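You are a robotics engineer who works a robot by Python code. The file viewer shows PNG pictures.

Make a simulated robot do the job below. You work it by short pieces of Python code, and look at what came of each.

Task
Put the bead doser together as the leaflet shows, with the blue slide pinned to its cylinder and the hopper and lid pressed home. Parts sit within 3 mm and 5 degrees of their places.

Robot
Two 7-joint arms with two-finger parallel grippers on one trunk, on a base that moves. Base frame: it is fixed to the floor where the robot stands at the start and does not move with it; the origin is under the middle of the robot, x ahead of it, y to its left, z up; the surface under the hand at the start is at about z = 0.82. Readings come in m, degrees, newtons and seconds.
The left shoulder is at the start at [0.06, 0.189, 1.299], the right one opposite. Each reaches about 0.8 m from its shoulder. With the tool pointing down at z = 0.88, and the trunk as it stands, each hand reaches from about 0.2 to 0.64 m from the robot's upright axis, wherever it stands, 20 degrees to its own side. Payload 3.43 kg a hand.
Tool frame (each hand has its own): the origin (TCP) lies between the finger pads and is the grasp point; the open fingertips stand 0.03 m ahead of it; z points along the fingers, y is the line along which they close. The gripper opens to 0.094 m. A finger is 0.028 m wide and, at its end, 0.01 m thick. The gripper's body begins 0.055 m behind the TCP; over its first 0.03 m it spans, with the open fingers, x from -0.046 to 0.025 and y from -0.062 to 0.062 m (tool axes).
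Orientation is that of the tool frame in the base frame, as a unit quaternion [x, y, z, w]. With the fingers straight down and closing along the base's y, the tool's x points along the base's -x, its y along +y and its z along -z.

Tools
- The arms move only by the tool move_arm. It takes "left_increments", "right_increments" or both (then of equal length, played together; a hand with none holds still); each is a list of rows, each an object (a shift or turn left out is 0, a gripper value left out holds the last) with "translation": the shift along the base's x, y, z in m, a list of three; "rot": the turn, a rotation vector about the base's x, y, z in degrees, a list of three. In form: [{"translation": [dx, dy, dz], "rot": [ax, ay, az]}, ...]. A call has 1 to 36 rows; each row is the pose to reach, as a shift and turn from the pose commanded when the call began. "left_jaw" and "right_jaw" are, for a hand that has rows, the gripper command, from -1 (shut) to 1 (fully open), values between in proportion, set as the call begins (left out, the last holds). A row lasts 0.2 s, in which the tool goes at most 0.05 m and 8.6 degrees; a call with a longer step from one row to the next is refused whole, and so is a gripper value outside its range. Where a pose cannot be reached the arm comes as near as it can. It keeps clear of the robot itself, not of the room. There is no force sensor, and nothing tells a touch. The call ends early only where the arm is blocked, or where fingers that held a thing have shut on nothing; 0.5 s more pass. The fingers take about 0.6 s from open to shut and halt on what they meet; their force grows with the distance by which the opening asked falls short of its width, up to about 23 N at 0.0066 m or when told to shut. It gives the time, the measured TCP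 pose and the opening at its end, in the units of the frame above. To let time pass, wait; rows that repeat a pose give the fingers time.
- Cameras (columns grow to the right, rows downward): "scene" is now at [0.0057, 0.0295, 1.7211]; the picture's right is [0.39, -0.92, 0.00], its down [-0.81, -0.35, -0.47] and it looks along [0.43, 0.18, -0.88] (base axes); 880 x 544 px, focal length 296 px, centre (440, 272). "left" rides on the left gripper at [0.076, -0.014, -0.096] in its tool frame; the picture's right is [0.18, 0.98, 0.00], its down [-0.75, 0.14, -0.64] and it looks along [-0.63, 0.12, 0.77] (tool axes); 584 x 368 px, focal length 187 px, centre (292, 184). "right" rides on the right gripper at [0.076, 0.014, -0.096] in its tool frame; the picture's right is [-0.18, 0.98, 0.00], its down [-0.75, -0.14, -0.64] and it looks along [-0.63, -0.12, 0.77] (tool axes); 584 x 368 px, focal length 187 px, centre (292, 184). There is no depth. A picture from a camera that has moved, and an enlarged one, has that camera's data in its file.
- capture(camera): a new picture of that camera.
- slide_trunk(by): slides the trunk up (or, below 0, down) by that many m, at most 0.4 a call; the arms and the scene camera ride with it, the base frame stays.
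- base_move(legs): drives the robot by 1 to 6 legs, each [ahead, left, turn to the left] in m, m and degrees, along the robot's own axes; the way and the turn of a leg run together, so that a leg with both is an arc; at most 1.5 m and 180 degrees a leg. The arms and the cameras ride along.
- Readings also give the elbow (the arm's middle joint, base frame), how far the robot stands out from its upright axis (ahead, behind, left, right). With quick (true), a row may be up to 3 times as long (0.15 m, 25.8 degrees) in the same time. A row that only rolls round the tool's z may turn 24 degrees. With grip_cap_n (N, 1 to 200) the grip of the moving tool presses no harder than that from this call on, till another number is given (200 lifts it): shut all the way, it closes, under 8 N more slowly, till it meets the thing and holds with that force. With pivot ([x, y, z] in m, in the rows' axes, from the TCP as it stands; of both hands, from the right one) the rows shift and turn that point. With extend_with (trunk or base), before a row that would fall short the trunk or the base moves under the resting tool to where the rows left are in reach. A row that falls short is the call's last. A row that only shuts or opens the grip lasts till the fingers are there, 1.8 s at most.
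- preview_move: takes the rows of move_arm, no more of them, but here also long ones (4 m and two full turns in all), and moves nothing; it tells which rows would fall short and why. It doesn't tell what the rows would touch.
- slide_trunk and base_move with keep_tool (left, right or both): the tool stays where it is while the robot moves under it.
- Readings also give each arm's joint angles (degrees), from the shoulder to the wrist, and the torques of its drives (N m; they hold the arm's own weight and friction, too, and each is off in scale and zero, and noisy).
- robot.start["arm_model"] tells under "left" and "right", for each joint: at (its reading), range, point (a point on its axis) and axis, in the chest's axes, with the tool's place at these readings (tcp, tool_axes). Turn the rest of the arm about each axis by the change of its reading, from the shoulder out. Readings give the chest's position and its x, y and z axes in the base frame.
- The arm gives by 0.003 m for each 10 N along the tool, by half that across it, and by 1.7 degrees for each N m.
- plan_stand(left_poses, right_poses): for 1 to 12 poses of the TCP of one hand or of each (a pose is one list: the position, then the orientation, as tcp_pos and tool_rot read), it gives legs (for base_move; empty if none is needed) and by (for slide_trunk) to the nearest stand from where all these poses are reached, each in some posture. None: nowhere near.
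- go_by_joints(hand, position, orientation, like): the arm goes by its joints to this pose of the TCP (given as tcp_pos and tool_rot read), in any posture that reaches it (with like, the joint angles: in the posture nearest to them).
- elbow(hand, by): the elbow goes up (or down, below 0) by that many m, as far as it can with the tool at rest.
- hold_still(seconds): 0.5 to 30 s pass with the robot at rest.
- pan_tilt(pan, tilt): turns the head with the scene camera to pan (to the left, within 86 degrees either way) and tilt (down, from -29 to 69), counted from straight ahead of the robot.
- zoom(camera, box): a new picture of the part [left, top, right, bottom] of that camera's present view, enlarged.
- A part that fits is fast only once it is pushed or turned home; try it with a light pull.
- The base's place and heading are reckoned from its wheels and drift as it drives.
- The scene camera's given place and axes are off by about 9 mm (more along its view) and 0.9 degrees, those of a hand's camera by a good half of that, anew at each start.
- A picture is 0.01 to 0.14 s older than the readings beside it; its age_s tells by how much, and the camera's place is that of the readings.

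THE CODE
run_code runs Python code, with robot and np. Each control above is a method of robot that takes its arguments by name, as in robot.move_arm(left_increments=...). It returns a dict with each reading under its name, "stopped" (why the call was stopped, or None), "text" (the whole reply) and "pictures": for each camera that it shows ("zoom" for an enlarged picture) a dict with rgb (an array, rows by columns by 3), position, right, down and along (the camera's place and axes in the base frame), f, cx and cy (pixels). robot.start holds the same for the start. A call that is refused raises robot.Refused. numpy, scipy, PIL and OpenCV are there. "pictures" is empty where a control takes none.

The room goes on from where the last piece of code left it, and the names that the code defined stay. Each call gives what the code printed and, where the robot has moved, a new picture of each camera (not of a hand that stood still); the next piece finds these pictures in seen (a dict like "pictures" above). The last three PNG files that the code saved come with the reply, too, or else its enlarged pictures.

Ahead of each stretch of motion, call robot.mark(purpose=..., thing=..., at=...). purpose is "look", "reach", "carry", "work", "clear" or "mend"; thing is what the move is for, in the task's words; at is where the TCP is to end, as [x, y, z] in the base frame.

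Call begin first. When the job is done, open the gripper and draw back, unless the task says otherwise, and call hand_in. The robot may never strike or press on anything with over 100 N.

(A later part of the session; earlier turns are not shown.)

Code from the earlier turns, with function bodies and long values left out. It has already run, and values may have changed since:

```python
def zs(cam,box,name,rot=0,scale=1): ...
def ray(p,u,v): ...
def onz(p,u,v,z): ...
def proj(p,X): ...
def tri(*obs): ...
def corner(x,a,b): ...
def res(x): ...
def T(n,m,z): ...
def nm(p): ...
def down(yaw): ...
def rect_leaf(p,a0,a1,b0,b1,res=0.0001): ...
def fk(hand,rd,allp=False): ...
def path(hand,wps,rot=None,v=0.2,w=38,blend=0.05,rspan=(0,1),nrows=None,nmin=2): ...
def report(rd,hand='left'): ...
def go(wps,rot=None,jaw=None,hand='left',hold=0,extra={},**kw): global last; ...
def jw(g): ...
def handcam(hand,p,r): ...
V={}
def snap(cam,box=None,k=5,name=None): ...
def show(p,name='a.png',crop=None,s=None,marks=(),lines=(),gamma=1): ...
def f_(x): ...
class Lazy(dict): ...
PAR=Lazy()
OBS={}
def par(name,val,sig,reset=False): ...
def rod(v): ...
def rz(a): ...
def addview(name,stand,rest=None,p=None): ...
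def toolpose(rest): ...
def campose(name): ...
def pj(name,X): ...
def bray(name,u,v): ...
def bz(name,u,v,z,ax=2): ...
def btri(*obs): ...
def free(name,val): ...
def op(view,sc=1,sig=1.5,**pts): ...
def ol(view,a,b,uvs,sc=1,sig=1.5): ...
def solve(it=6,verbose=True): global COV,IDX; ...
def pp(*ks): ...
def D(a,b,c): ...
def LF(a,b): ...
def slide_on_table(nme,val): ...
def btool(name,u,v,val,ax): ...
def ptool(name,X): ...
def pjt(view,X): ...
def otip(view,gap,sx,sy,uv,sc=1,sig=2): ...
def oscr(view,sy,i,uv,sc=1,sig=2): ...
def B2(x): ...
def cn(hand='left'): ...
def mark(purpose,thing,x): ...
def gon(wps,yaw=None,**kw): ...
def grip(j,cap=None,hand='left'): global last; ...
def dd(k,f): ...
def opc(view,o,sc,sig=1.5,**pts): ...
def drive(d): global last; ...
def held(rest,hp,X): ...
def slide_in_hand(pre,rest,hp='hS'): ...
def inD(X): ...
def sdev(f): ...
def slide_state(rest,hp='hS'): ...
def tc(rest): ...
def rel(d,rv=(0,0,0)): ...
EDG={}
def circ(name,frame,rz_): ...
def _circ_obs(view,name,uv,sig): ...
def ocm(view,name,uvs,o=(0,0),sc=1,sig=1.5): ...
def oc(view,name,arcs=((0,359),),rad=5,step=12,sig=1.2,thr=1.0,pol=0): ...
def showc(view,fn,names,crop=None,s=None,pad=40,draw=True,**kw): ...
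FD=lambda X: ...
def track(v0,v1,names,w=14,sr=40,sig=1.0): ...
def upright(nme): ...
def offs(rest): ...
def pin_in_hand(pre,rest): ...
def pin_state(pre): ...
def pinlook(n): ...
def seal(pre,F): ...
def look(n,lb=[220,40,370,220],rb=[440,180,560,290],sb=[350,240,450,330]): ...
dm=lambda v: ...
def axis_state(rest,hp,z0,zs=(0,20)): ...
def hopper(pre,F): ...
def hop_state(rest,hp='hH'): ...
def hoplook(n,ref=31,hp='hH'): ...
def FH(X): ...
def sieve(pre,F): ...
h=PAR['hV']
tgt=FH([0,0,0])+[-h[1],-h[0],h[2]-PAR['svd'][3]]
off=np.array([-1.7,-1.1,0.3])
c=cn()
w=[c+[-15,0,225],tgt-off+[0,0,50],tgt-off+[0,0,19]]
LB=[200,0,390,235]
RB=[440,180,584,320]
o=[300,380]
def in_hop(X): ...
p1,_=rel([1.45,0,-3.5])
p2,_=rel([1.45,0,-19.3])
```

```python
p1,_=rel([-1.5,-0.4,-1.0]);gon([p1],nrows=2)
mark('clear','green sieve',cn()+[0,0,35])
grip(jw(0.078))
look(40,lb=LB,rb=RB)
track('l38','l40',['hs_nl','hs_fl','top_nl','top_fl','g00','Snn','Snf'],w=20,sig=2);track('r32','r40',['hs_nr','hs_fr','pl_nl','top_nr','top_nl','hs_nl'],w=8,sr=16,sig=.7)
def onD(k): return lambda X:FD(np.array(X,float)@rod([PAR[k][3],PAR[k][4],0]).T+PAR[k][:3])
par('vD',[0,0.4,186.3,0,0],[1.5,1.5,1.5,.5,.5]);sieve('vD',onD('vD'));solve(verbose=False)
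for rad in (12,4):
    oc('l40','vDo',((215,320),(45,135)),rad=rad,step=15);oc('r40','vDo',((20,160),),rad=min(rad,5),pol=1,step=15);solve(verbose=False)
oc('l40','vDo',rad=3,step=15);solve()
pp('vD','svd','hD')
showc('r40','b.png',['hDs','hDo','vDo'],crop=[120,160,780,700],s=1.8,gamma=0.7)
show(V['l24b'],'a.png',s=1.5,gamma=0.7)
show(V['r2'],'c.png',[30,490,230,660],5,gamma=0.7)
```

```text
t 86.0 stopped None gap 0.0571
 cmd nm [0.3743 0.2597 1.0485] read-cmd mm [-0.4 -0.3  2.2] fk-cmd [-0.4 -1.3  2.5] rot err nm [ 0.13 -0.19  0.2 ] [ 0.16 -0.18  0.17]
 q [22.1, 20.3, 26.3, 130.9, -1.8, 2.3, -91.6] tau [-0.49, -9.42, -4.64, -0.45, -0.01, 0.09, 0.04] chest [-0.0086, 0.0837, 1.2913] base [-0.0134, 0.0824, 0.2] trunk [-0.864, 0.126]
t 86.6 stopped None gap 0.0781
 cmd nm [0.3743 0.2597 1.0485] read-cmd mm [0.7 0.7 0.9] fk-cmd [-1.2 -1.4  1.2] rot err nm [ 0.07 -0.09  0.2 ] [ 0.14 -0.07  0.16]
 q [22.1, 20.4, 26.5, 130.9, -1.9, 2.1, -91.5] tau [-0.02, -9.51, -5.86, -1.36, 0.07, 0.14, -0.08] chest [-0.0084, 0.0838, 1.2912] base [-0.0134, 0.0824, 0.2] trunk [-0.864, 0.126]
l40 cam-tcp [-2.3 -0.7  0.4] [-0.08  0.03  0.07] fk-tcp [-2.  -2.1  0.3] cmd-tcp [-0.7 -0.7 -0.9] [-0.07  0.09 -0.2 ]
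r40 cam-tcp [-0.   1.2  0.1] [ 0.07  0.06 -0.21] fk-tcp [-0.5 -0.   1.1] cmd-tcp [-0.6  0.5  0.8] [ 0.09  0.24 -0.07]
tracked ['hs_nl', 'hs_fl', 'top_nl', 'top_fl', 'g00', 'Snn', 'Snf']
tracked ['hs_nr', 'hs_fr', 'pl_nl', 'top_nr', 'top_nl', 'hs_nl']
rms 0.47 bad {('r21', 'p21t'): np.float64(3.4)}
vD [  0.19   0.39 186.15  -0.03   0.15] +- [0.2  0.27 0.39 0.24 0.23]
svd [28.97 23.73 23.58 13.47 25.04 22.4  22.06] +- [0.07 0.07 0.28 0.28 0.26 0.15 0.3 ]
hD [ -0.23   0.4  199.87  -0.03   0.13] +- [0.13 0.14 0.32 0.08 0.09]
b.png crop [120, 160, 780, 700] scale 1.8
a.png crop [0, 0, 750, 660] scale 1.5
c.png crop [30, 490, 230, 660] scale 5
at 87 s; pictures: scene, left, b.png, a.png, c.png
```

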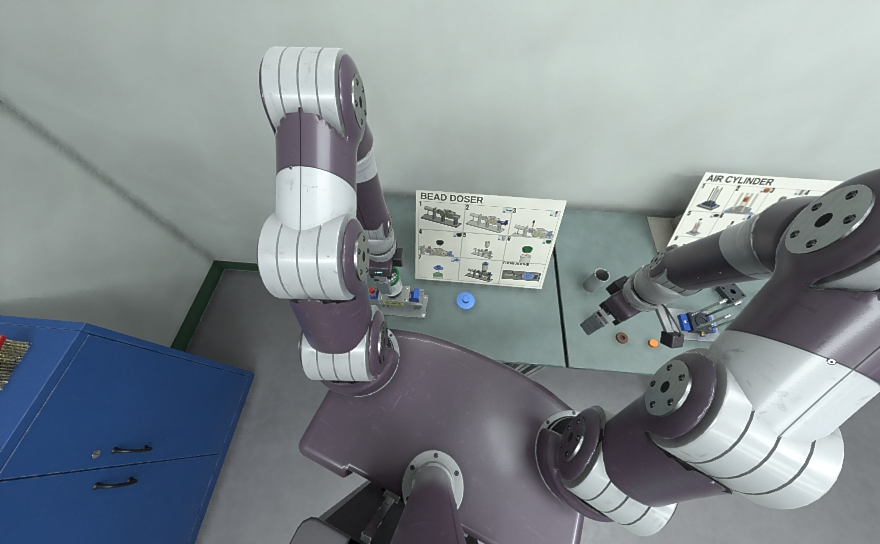

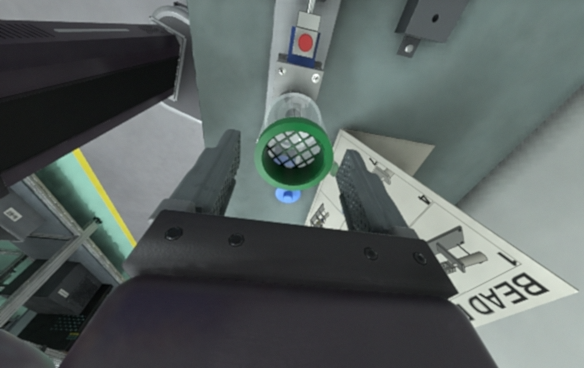

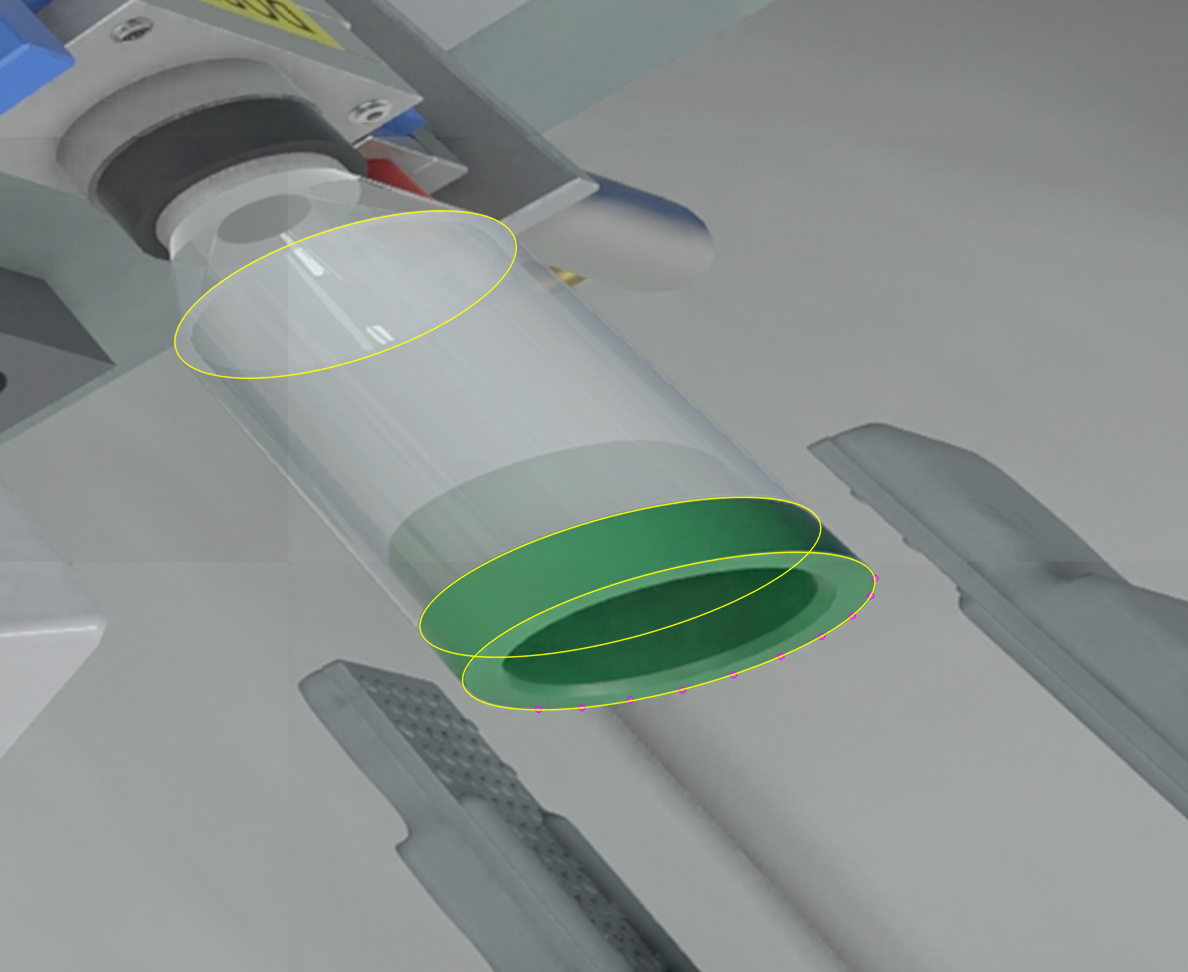

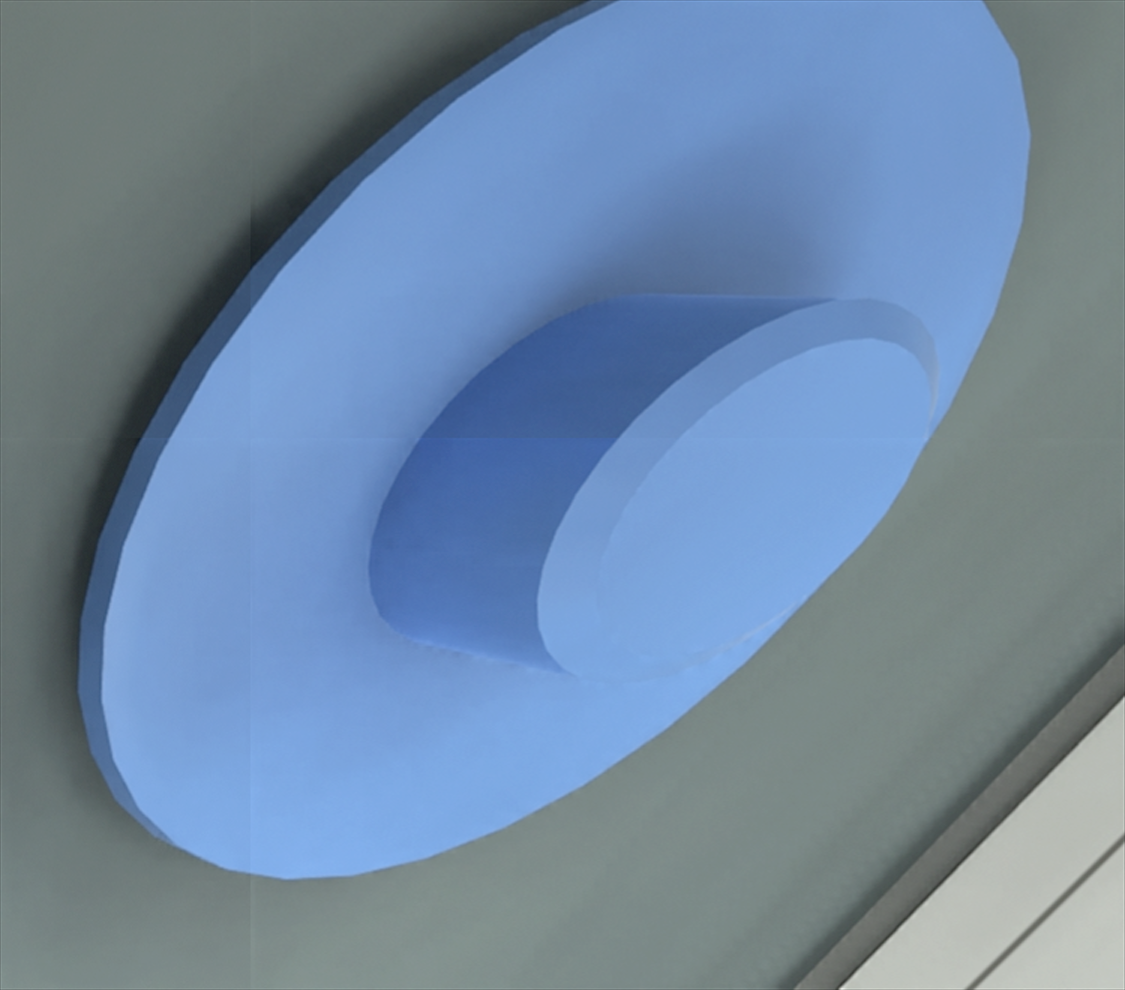

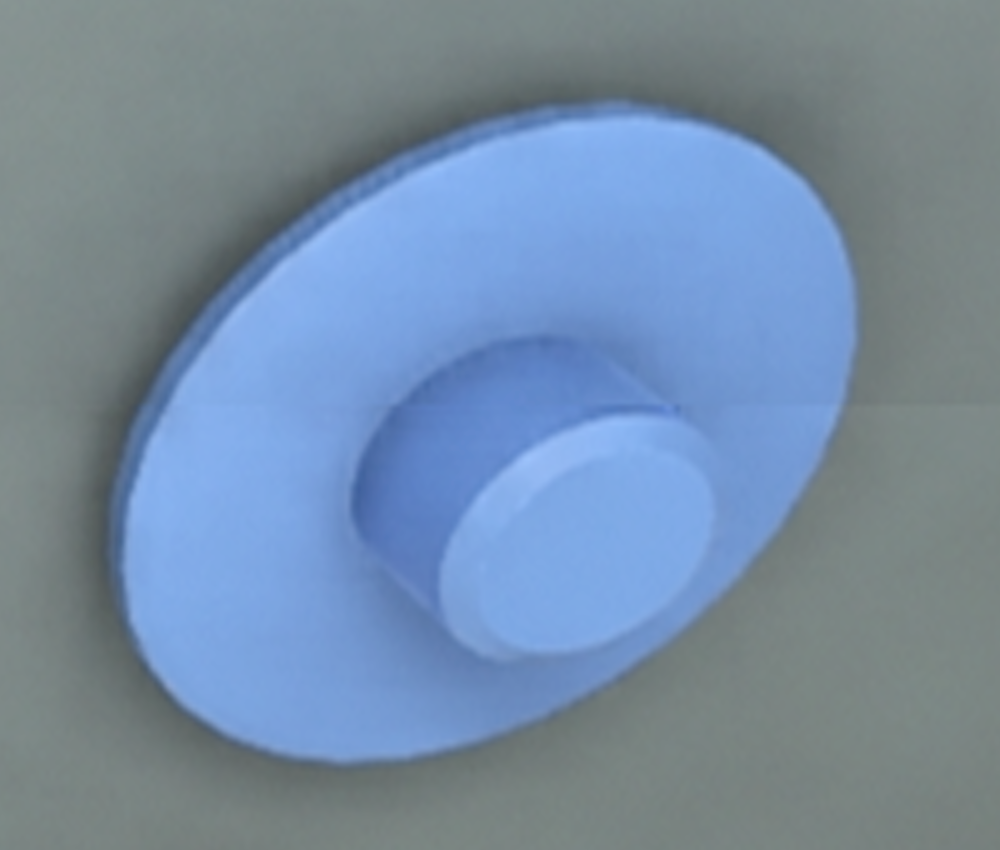

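```python
par('li',PAR['knob'][:2],5);par('ld',[29,8,6,11,23,9,25,9],[1,3,3,1,3,1,3,3])
def lid(pre,F):
    circ(pre+'o',F,lambda:PAR['ld'][[0,1]]);circ(pre+'u',F,lambda:PAR['ld'][[0,2]]);circ(pre+'k',F,lambda:PAR['ld'][[3,4]]);circ(pre+'t',F,lambda:PAR['ld'][[5,6]]);circ(pre+'r',F,lambda:PAR['ld'][[3,7]])
lid('li',upright('li'))
OBS['lid','knob']=lambda:(PAR['knob']-[*PAR['li'],PAR['tz'][0]+PAR['ld'][6]])/0.3
ocm('l24b','lio',[(102,690),(159,455),(361,182),(535,40),(1030,140),(991,325),(666,730),(290,879)],sc=1.5,sig=2)
ocm('l24b','liu',[(78,690),(135,452),(333,180),(520,37)],sc=1.5,sig=2)
ocm('l24b','lik',[(538,610),(600,460),(720,348),(860,298),(935,350)],sc=1.5,sig=2);ocm('l24b','lit',[(640,478),(760,373),(865,338)],sc=1.5,sig=2);ocm('l24b','lir',[(369,565),(420,440),(550,322)],sc=1.5,sig=2)
o=[30,490]
ocm('r2','lio',[(123,560),(260,280),(620,116),(857,315),(700,615),(350,763)],o,5,1);ocm('r2','lik',[(440,590),(520,455),(650,414)],o,5,1);ocm('r2','lit',[(715,510),(560,654)],o,5,1);ocm('r2','lir',[(351,505),(400,400),(530,336)],o,5,1)
solve();pp('li','ld')
li=np.r_[PAR['li'],PAR['tz'][0]];off=np.array([-1.5,-1.0,0.5])
mark('reach','lid',li+[0,0,41])
c=cn()
w=[c+[0,0,38],[400,70,1080],li-off+[0,0,110],li-off+[0,0,63]]
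print(robot.preview_move(left_increments=path('left',[B2(x) for x in w],blend=[0.018,0.09,0.04]))['text'])
print(np.array([nm(r_['translation'])*1000+c for r_ in path('left',[B2(x) for x in w],blend=[0.018,0.09,0.04])]).round())
```

```text
rms 0.47 bad {('r21', 'p21t'): np.float64(3.3)}
li [404.91  43.06] +- [0.57 0.58]
ld [29.05  7.61  4.73 10.96 24.58  9.01 26.43  8.69] +- [0.09 0.38 0.46 0.09 0.37 0.13 0.37 0.43]
every row is in reach
[[ 374.  260. 1051.]
 [ 374.  260. 1067.]
 [ 377.  242. 1086.]
 [ 382.  205. 1085.]
 [ 387.  168. 1083.]
 [ 392.  130. 1080.]
 [ 397.   95. 1066.]
 [ 401.   69. 1040.]
 [ 403.   57. 1004.]
 [ 405.   50.  967.]
 [ 406.   46.  930.]
 [ 406.   44.  900.]
 [ 406.   44.  885.]
 [ 406.   44.  882.]]
at 87 s; pictures: scene
```

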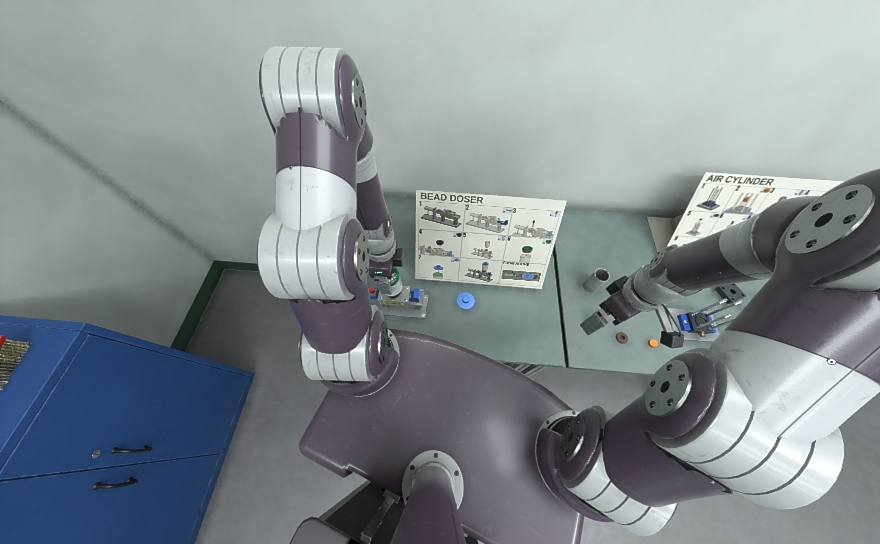

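```python
gon(w,blend=[0.018,0.09,0.04])
p=snap('left',[200,40,390,235],6,'l41');addview('l41',2)
for rad in (14,4):
    oc('l41','lio',((170,370),),rad=rad,step=15);solve(verbose=False)
oc('l41','lio',rad=3,step=15);oc('l41','lik',((40,140),),rad=3,step=20);solve()
Rt,pt=toolpose('l41');li=np.r_[PAR['li'],PAR['tz'][0]];print(Rt.T@(li-pt));tc('l41');pp('ld')
showc('l41','a.png',['lio','lik','lir'],s=1.7,pad=80,gamma=0.8)
```

```text
t 90.4 stopped None gap 0.0781
 cmd nm [0.4064 0.0441 0.8825] read-cmd mm [0.7 0.7 0.4] fk-cmd [-0.8 -0.3  2.6] rot err nm [ 0.07 -0.09  0.2 ] [ 0.14 -0.11  0.26]
 q [-17.7, 57.0, 27.3, 94.0, -3.7, 1.6, -49.8] tau [0.22, -15.03, -6.53, -0.99, 0.04, 0.01, -0.04] chest [-0.0092, 0.0828, 1.2915] base [-0.0134, 0.0824, 0.2] trunk [-0.864, 0.126]
l41 cam-tcp [ 0.1 -0.   1.7] [-0.11 -0.07  0.06] fk-tcp [-1.5 -0.9  2.1] cmd-tcp [-0.7 -0.7 -0.4] [-0.07  0.09 -0.2 ]
rms 0.47 bad {('r21', 'p21t'): np.float64(3.4)}
[-0.3973 -1.31   64.5114]
l41 true [406.09  43.48 884.44] true-cmd [-0.32 -0.57  1.98] [ 0.03 -0.13  0.35]
ld [29.02  7.58  4.61 10.98 24.5   9.02 26.39  8.67] +- [0.08 0.37 0.44 0.07 0.36 0.13 0.37 0.41]
a.png crop [267, 319, 819, 842] scale 1.7
at 90 s; pictures: scene, left, a.png
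```

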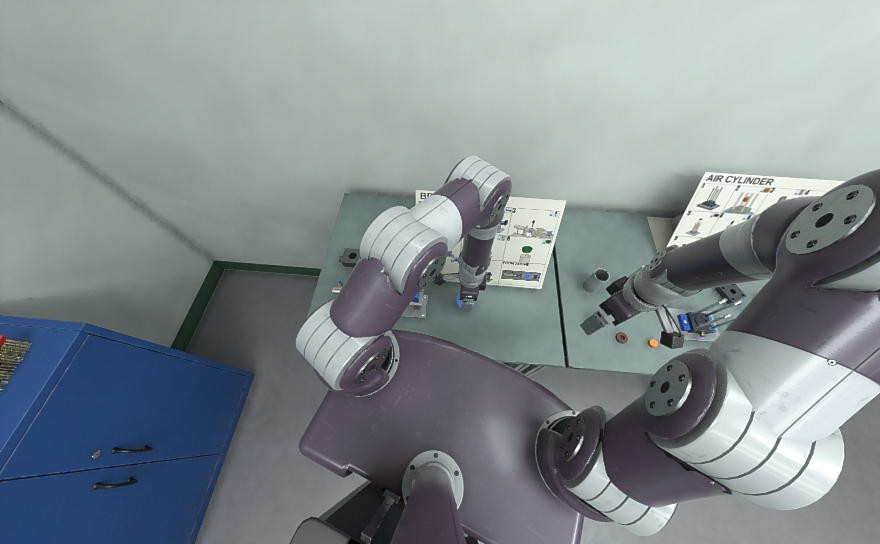

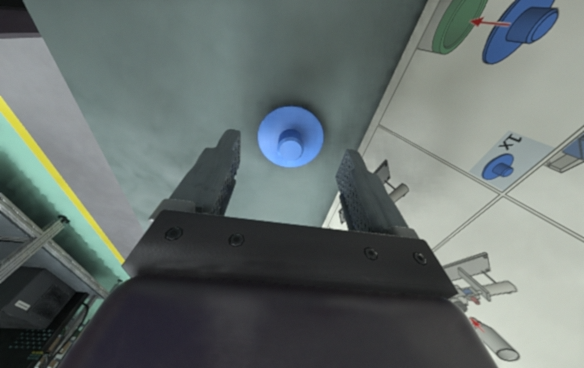

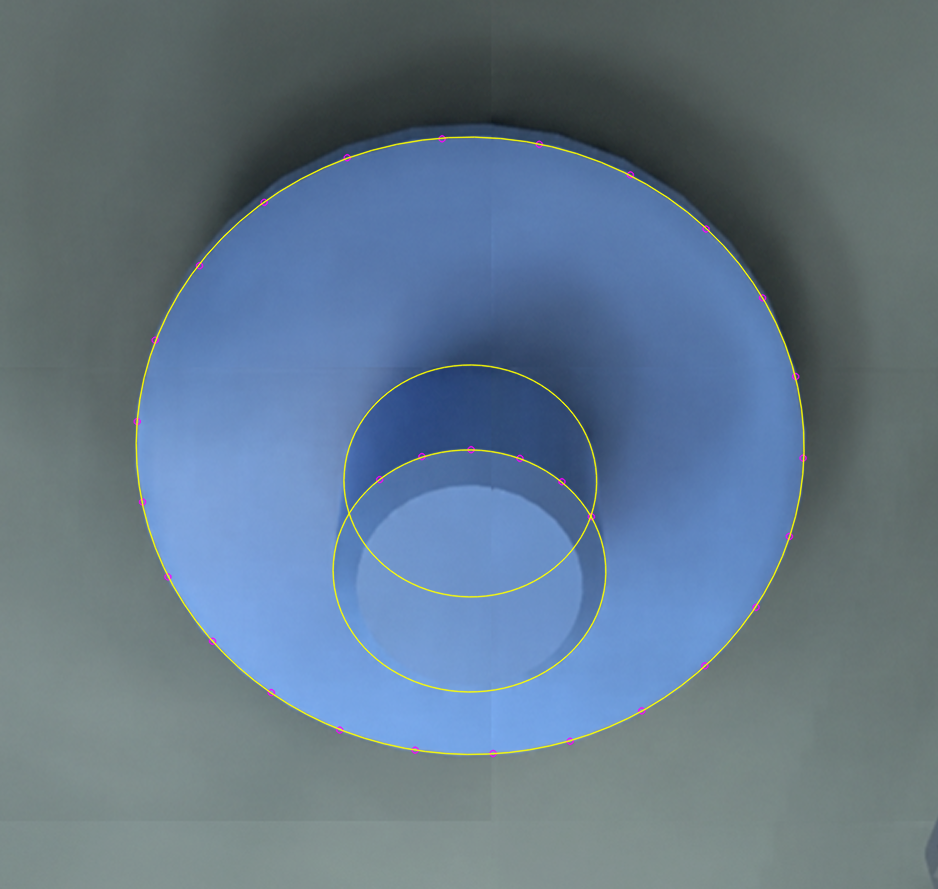

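```python
off=offs('l41');off[2]=1.0
gon([li+[0,0,40.7]-off],v=0.07,jaw=jw(0.04))
grip(-1)
p=snap('left',[200,40,390,235],6,'l42');addview('l42',2)
Rt,pt=toolpose('l42');d=Rt.T@(li-pt);print(d)
par('hL',[0,0.1,d[2],0,0,0],[1.5,.3,1.2,.7,.7,1e-3]);lid('d42',lambda X:held('l42','hL',X))
OBS['l42','ontable']=lambda:(held('l42','hL',[[22,0,0],[-22,0,0],[0,22,0],[0,-22,0]])[:,2]-PAR['tz'][0])/0.15
for rad in (12,4):
    oc('l42','d42o',((40,140),(265,290)),rad=rad,step=10,pol=-1);solve(verbose=False)
oc('l42','d42k',((40,140),),rad=4,step=20);oc('l42','d42t',((40,140),),rad=4,step=20);solve()
pp('hL');showc('l42','a.png',['d42o','d42k','d42t'],s=1.7,pad=70,gamma=0.7)
```

```text
t 91.4 stopped None gap 0.0398
 cmd nm [0.4052 0.0437 0.8596] read-cmd mm [ 0.5  1.5 -1.3] fk-cmd [-2.3  0.5  0.4] rot err nm [0.09 0.07 0.2 ] [0.22 0.08 0.16]
 q [-17.9, 61.1, 28.4, 89.9, -4.5, 0.7, -48.9] tau [0.02, -15.77, -6.2, -0.86, -0.02, -0.03, 0.0] chest [-0.0091, 0.0828, 1.2915] base [-0.0134, 0.0824, 0.2] trunk [-0.864, 0.126]
t 92.0 stopped None gap 0.0205
 cmd nm [0.4052 0.0437 0.8596] read-cmd mm [ 0.6  1.2 -0. ] fk-cmd [-1.   0.3  1. ] rot err nm [0.09 0.07 0.2 ] [0.23 0.07 0.16]
 q [-17.8, 61.1, 28.2, 89.9, -4.5, 0.9, -49.0] tau [-0.14, -15.35, -6.08, -1.14, -0.03, 0.03, 0.02] chest [-0.0091, 0.0828, 1.2915] base [-0.0134, 0.0824, 0.2] trunk [-0.864, 0.126]
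l42 cam-tcp [-1.1  0.1 -0.1] [-0.09  0.05  0.18] fk-tcp [-1.6 -0.8  1.1] cmd-tcp [-0.6 -1.2  0. ] [-0.09 -0.07 -0.2 ]
[-0.6999  0.3733 39.607 ]
rms 0.49 bad {('r21', 'p21t'): np.float64(3.4), ('l42', 'd42o'): np.float64(4.4), ('l42', 'd42k'): np.float64(3.6)}
hL [-0.37  0.34 39.27 -0.18  0.08  0.  ] +- [0.3  0.13 0.54 0.23 0.18 0.  ]
a.png crop [262, 402, 847, 931] scale 1.7
at 92 s; pictures: scene, left, a.png
```

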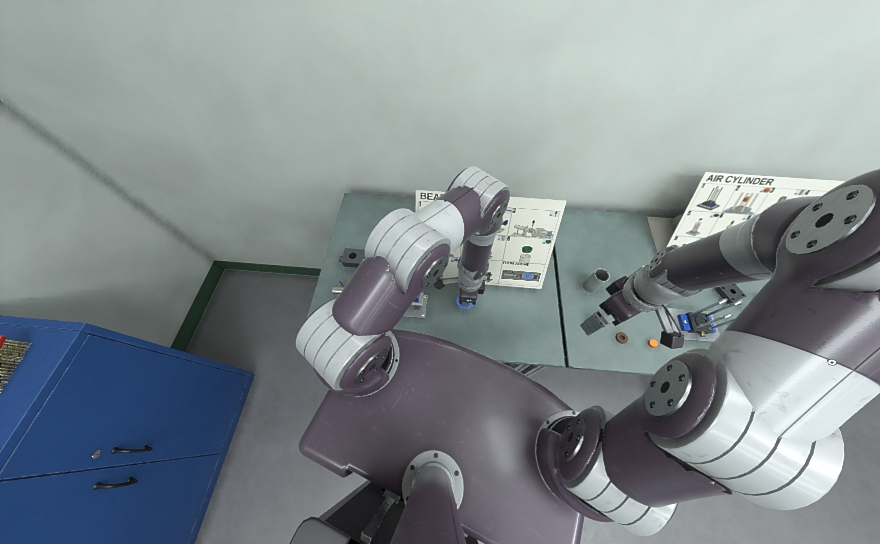

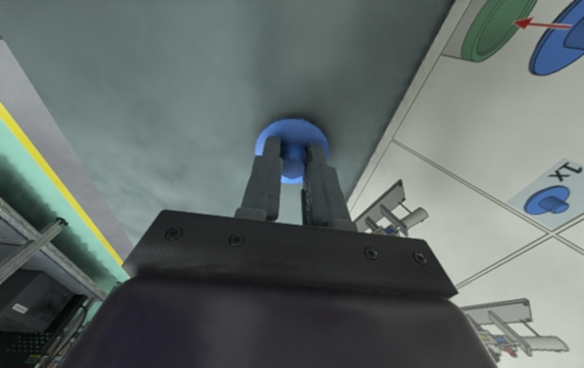

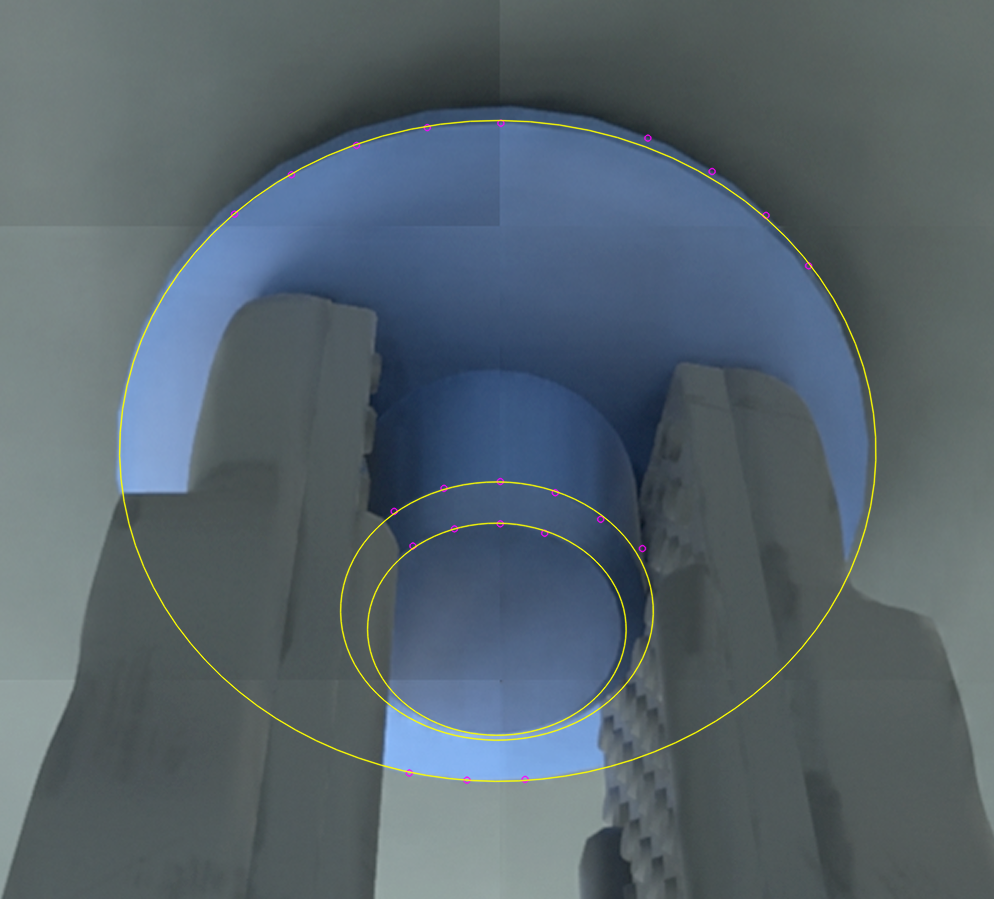

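```python
for k in ('d42o','d42k'): OBS.pop(('l42',k))
h=PAR['hL'];FV=onD('vD');tgt=FV([0,0,PAR['svd'][2]])+[-0.1,-h[0],h[2]-PAR['ld'][2]];off=np.array([-1.8,-1.1,0.8]);print(tgt)
mark('carry','lid',tgt)
c=cn()
w=[c+[-5,8,255],tgt-off+[0,0,42],tgt-off+[0,0,10]]
print(robot.preview_move(left_increments=path('left',[B2(x) for x in w],blend=[0.11,0.02]))['text'])
gon(w,blend=[0.11,0.02],v=0.19)
RB=[440,180,584,335]
look(43,lb=LB,rb=RB)
lid('d43',lambda X:held('l43','hL',X))
track('l38','l43',['hs_nl','hs_fl','top_nl','top_fl','g00','Snn','Snf'],w=20,sig=2);track('r32','r43',['hs_nr','hs_fr','pl_nl','top_nr','top_nl','hs_nl'],w=8,sr=16,sig=.7);solve()
showc('l43','a.png',['d43o','vDo'],crop=[270,560,850,1160],s=2,gamma=0.7,draw=False)
showc('r43','b.png',['d43o','vDo'],crop=[320,400,800,720],s=2.8,gamma=0.7,draw=False)
```

```text
[ 373.2435  260.4731 1064.2944]
every row is in reach
t 96.3 stopped None gap 0.0205
 cmd nm [0.375  0.2616 1.0735] read-cmd mm [ 0.4 -1.   0.6] fk-cmd [ 0.1 -2.8  1.8] rot err nm [0.09 0.07 0.2 ] [0.21 0.12 0.17]
 q [22.3, 13.8, 27.5, 130.2, -1.0, 8.6, -92.6] tau [-0.26, -8.74, -5.95, -2.04, -0.03, 0.08, -0.01] chest [-0.0083, 0.083, 1.2915] base [-0.0134, 0.0824, 0.2] trunk [-0.864, 0.126]
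l43 cam-tcp [ 0.4 -0.1  0.7] [0.01 0.   0.08] fk-tcp [-0.2 -1.9  1.2] cmd-tcp [-0.4  1.  -0.6] [-0.09 -0.07 -0.2 ]
r43 cam-tcp [-1.5  0.1 -0.6] [-0.05  0.13 -0.12] fk-tcp [-1.  -2.3  0.2] cmd-tcp [-1.2 -0.9 -0.5] [ 0.09  0.24 -0.07]
tracked ['hs_nl', 'hs_fl', 'top_nl', 'top_fl', 'g00', 'Snn', 'Snf']
tracked ['hs_nr', 'hs_fr', 'pl_nl', 'top_nr', 'top_nl', 'hs_nl']
rms 0.47 bad {('r21', 'p21t'): np.float64(3.4)}
a.png crop [270, 560, 850, 1160] scale 2
b.png crop [320, 400, 800, 720] scale 2.8
at 96 s; pictures: scene, left, a.png, b.png
```

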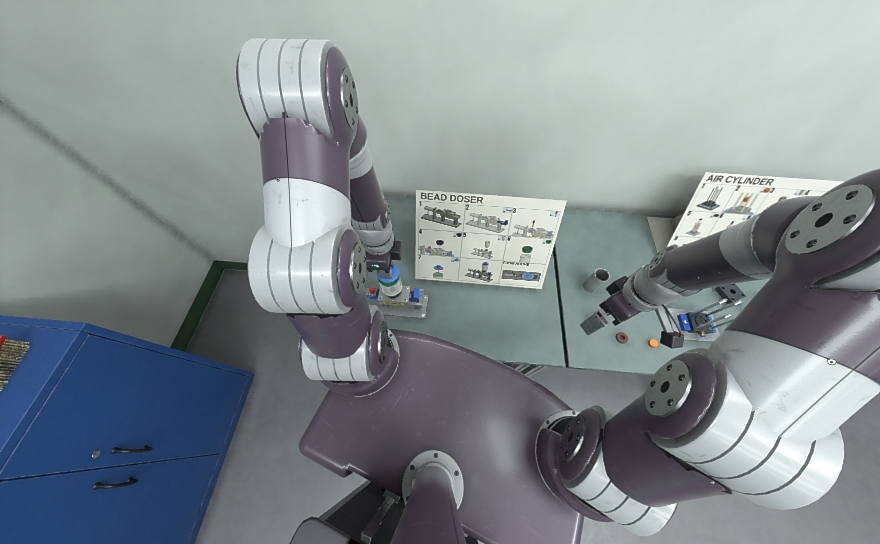

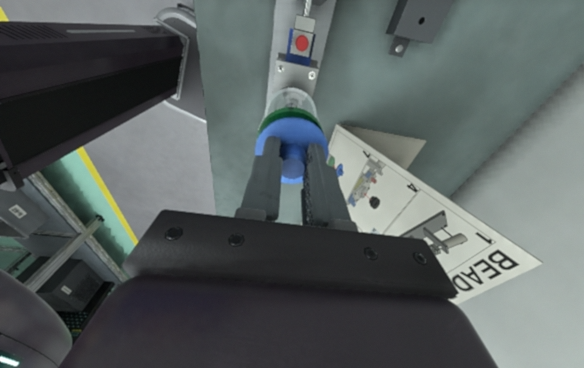

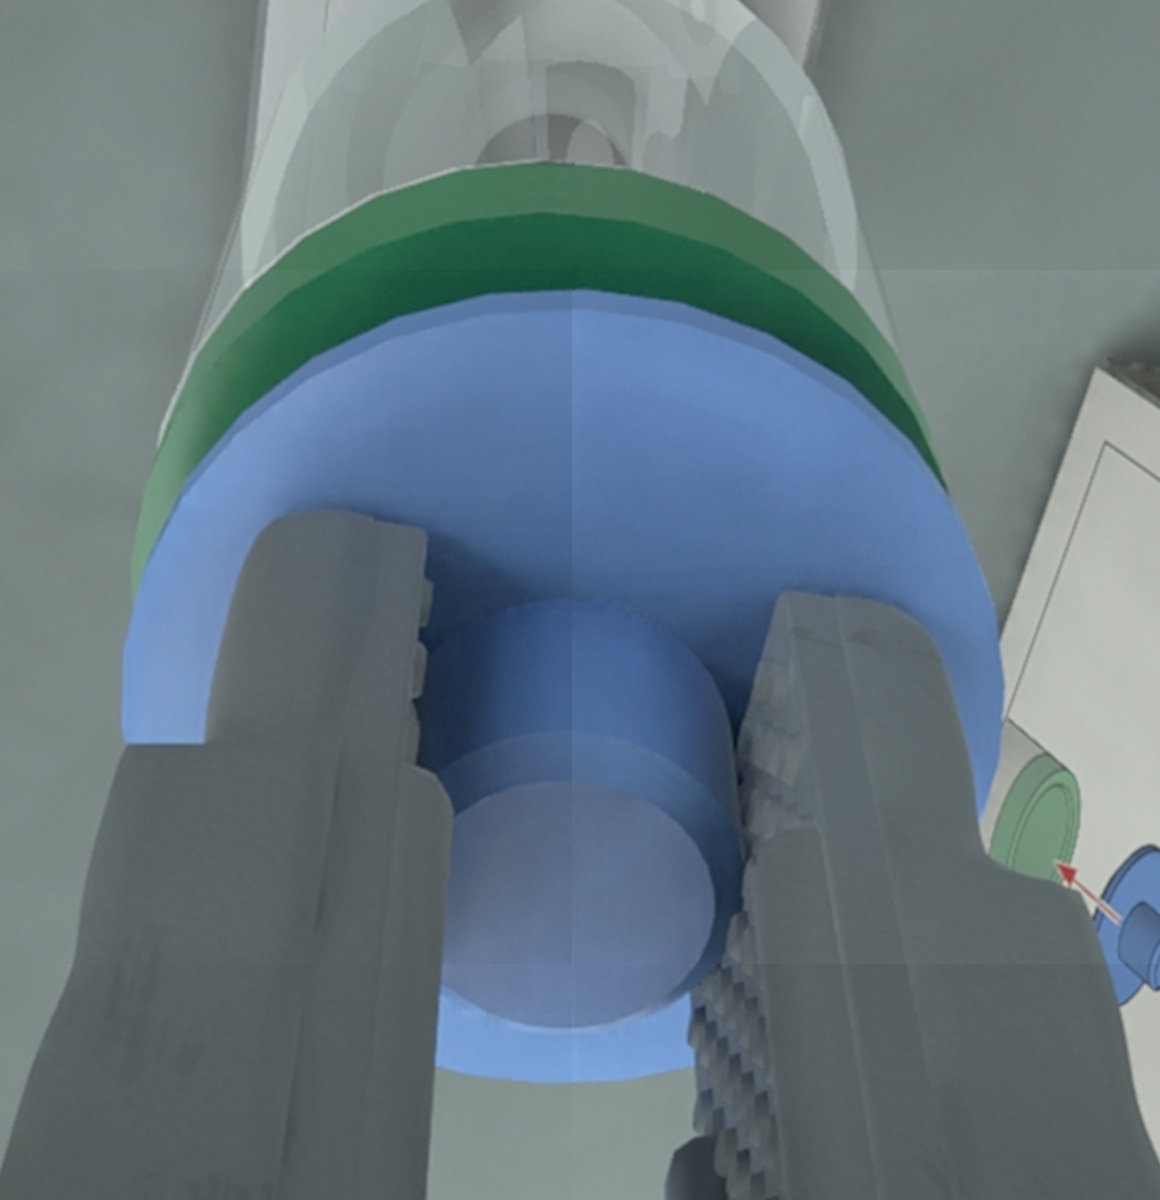

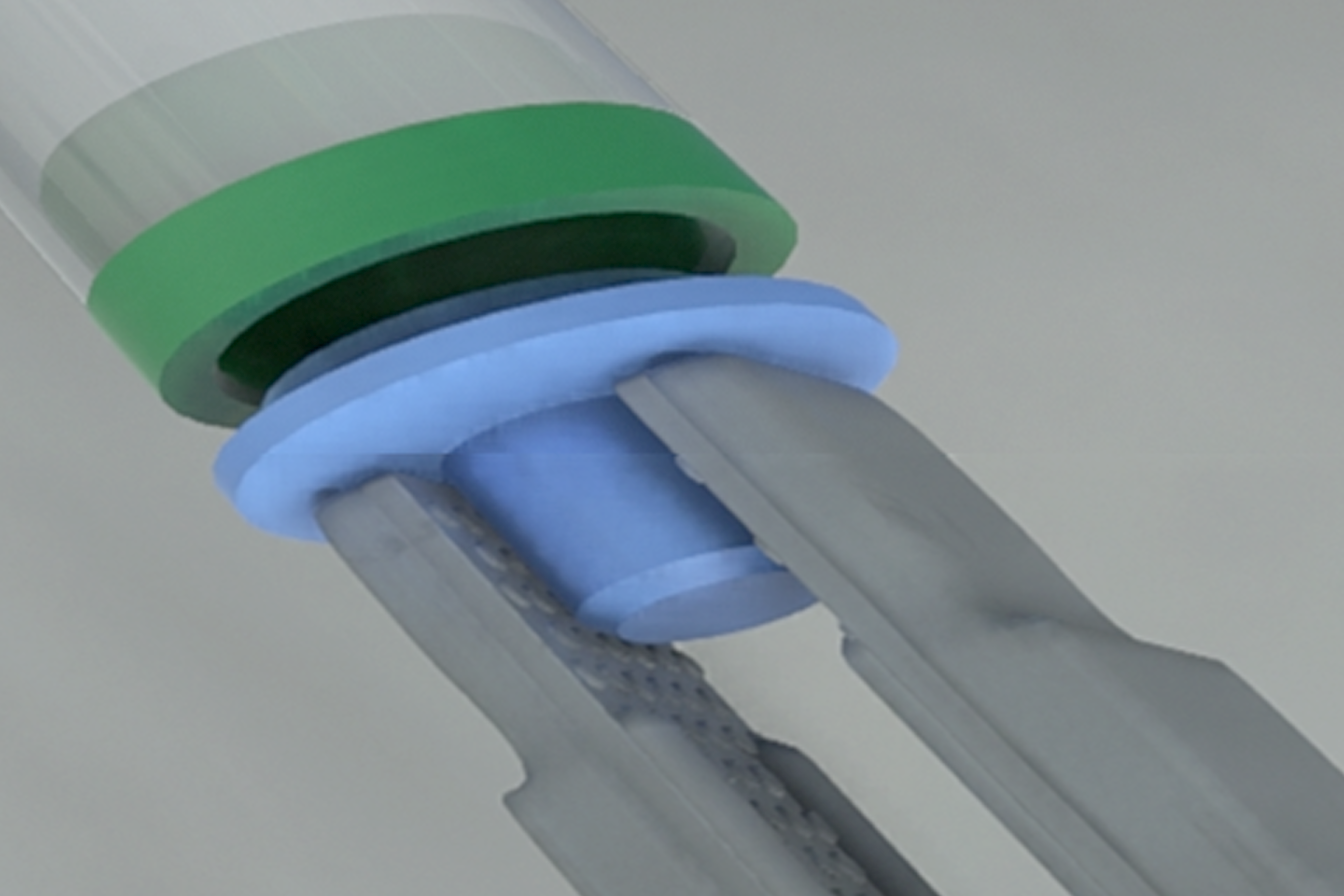

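```python
o=[270,560]
ocm('l43','d43u',[(122,700),(185,490),(310,358),(575,289),(850,385),(950,505),(1004,690)],o,2,1.5);ocm('l43','d43o',[(565,1083),(575,310),(445,1069),(690,1067)],o,2,1.5)
ocm('l43','d43t',[(568,781),(715,905),(565,1028)],o,2,1.5)
o=[320,400]
ocm('r43','d43u',[(213,470),(290,396),(480,314),(720,276),(845,291)],o,2.8,1);ocm('r43','d43o',[(234,500),(290,538),(899,348),(760,305),(450,363)],o,2.8,1);ocm('r43','d43t',[(617,630),(660,643),(760,628),(700,584)],o,2.8,1)
solve(verbose=False)
for rad in (5,3):
    oc('l43','vDo',((45,140),),rad=rad,pol=1,step=10);oc('l43','vDu',((30,100),),rad=rad,pol=1,step=10);oc('l43','d43u',((40,150),),rad=3,step=10)
    oc('r43','vDu',((200,330),),rad=3,pol=1,step=15);oc('r43','vDo',((0,20),(130,170)),rad=3,pol=1,step=10);solve(verbose=False)
solve();pp('hL','vD','ld')
def in_sv(X): return inD(X)-inD(FV([0,0,PAR['svd'][2]]))
def lid_state(rest,hp='hL'):
    for z in (PAR['ld'][2],PAR['ld'][2]+57.3): print(round(z,1),*sdev(lambda:in_sv(held(rest,hp,[0,0,z]))))
lid_state('l43');tc('l43')
showc('r43','b.png',['d43o','d43u','vDo','vDu'],crop=[320,400,800,720],s=2.2,gamma=0.7)
```

```text
rms 0.46 bad {('r21', 'p21t'): np.float64(3.4)}
hL [-0.86  0.02 39.69 -0.07  0.01 -0.  ] +- [0.24 0.1  0.5  0.18 0.18 0.  ]
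vD [  0.13   0.29 186.16  -0.15   0.17] +- [0.14 0.2  0.36 0.19 0.18]
ld [28.99  7.51  4.43 10.98 24.44  9.03 26.41  8.6 ] +- [0.06 0.33 0.35 0.07 0.34 0.07 0.33 0.39]
4.4 [ 1.38 -0.96  9.71] [0.1  0.12 0.36]
61.7 [ 1.38 -1.06 67.01] [0.19 0.18 0.36]
l43 true [ 374.68  259.94 1074.71] true-cmd [-0.36 -1.63  1.22] [0.09 0.07 0.39]
b.png crop [320, 400, 800, 720] scale 2.2
at 96 s; pictures: b.png
```

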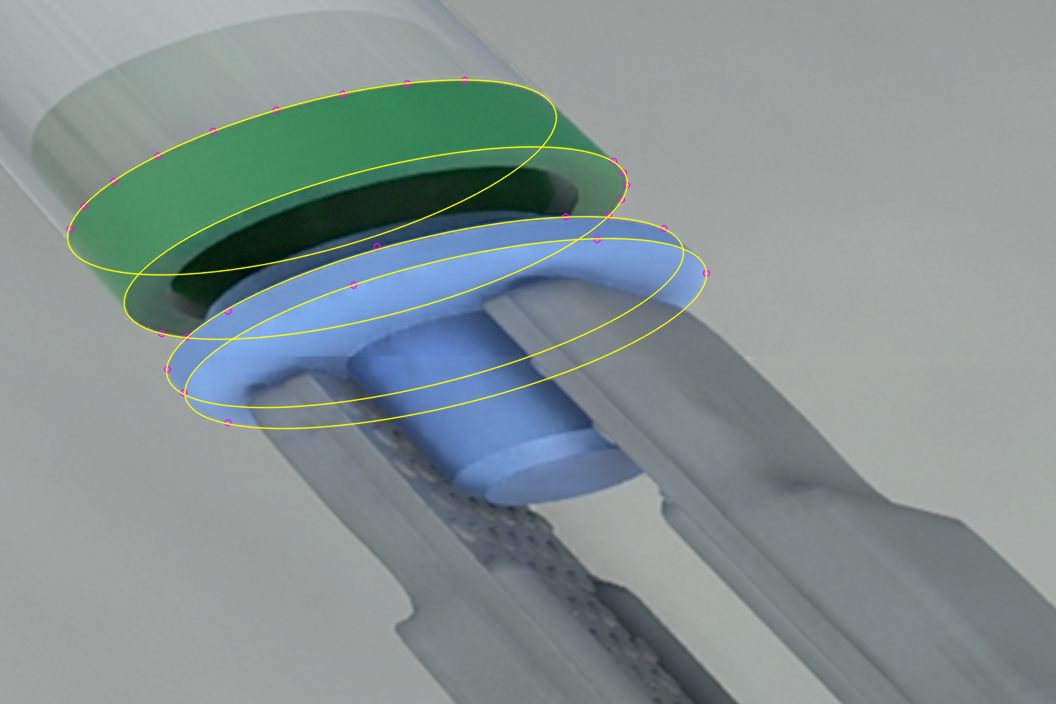

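```python
zseatL=cn()[2]-9.7
p1,_=rel([-1.3,1.0,-3]);p2,_=rel([-1.3,1.0,-9.9])
gon([p1,p2],v=0.016,blend=0.002)
def lidlook(n,ref=43):
    look(n,lb=LB,rb=RB);l='l%d'%n;r_='r%d'%n
    track('l38',l,['hs_nl','hs_fl','top_nl','top_fl','g00','Snn','Snf'],w=20,sig=2);track('r32',r_,['hs_nr','hs_fr','pl_nl','top_nr','top_nl','hs_nl'],w=8,sr=16,sig=.7)
    hp='hL%d'%n;par(hp,PAR['hL'],[.3,.15,1,.4,.4,1e-3]);pre='d%d'%n;lid(pre,lambda X:held(l,hp,X));solve(verbose=False)
    for rad in (4,3):
        oc(l,pre+'u',((40,150),),rad=rad,step=10);oc(l,pre+'o',((265,290),),rad=rad,step=8,pol=-1);oc(l,pre+'t',((240,310),),rad=rad,step=15,pol=1)
        oc(r_,pre+'o',((0,20),(140,170)),rad=rad,step=10);oc(r_,pre+'t',((60,110),),rad=rad,step=15);solve(verbose=False)
    pp(hp);lid_state(l,hp);tc(l)
    showc(l,'a.png',['vDu'],crop=[270,560,850,1160],s=1.3,gamma=0.7)
    showc(r_,'b.png',['hDs','vDu'],crop=[120,160,800,720],s=1.9,gamma=0.7,marks=list(EDG.get((r_,pre+'o'),[]))+list(EDG.get((r_,pre+'t'),[])))
lidlook(44)
```

```text
t 97.5 stopped None gap 0.0205
 cmd nm [0.3737 0.2626 1.0636] read-cmd mm [ 0.1 -0.7  2.1] fk-cmd [-1.1 -2.8  3.2] rot err nm [0.09 0.07 0.2 ] [0.24 0.11 0.17]
 q [22.6, 15.0, 28.7, 129.8, -1.5, 6.6, -92.4] tau [-0.8, -7.18, -4.63, -1.38, -0.04, 0.08, -0.01] chest [-0.0086, 0.0827, 1.2917] base [-0.0134, 0.0824, 0.2] trunk [-0.864, 0.126]
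l44 cam-tcp [-0.3 -0.1  2. ] [-0.01 -0.02  0.07] fk-tcp [-1.1 -2.1  1.1] cmd-tcp [-0.1  0.7 -2.1] [-0.09 -0.07 -0.2 ]
r44 cam-tcp [-1.5  0.1 -0.7] [-0.05  0.11 -0.11] fk-tcp [-1.  -2.4  0.4] cmd-tcp [-1.  -0.8 -0.5] [ 0.09  0.24 -0.07]
tracked ['hs_nl', 'hs_fl', 'top_nl', 'top_fl', 'g00', 'Snn', 'Snf']
tracked ['hs_nr', 'hs_fr', 'pl_nl', 'top_nr', 'top_nl', 'hs_nl']
hL44 [-0.87  0.06 39.75 -0.09  0.   -0.  ] +- [0.19 0.09 0.46 0.27 0.22 0.  ]
4.4 [-0.83  0.1   1.05] [0.24 0.31 0.41]
61.7 [-0.88 -0.01 58.35] [0.42 0.41 0.41]
l44 true [ 372.4   260.97 1066.14] true-cmd [-1.34 -1.6   2.55] [0.11 0.04 0.36]
a.png crop [270, 560, 850, 1160] scale 1.3
b.png crop [120, 160, 800, 720] scale 1.9
at 98 s; pictures: scene, left, a.png, b.png
```

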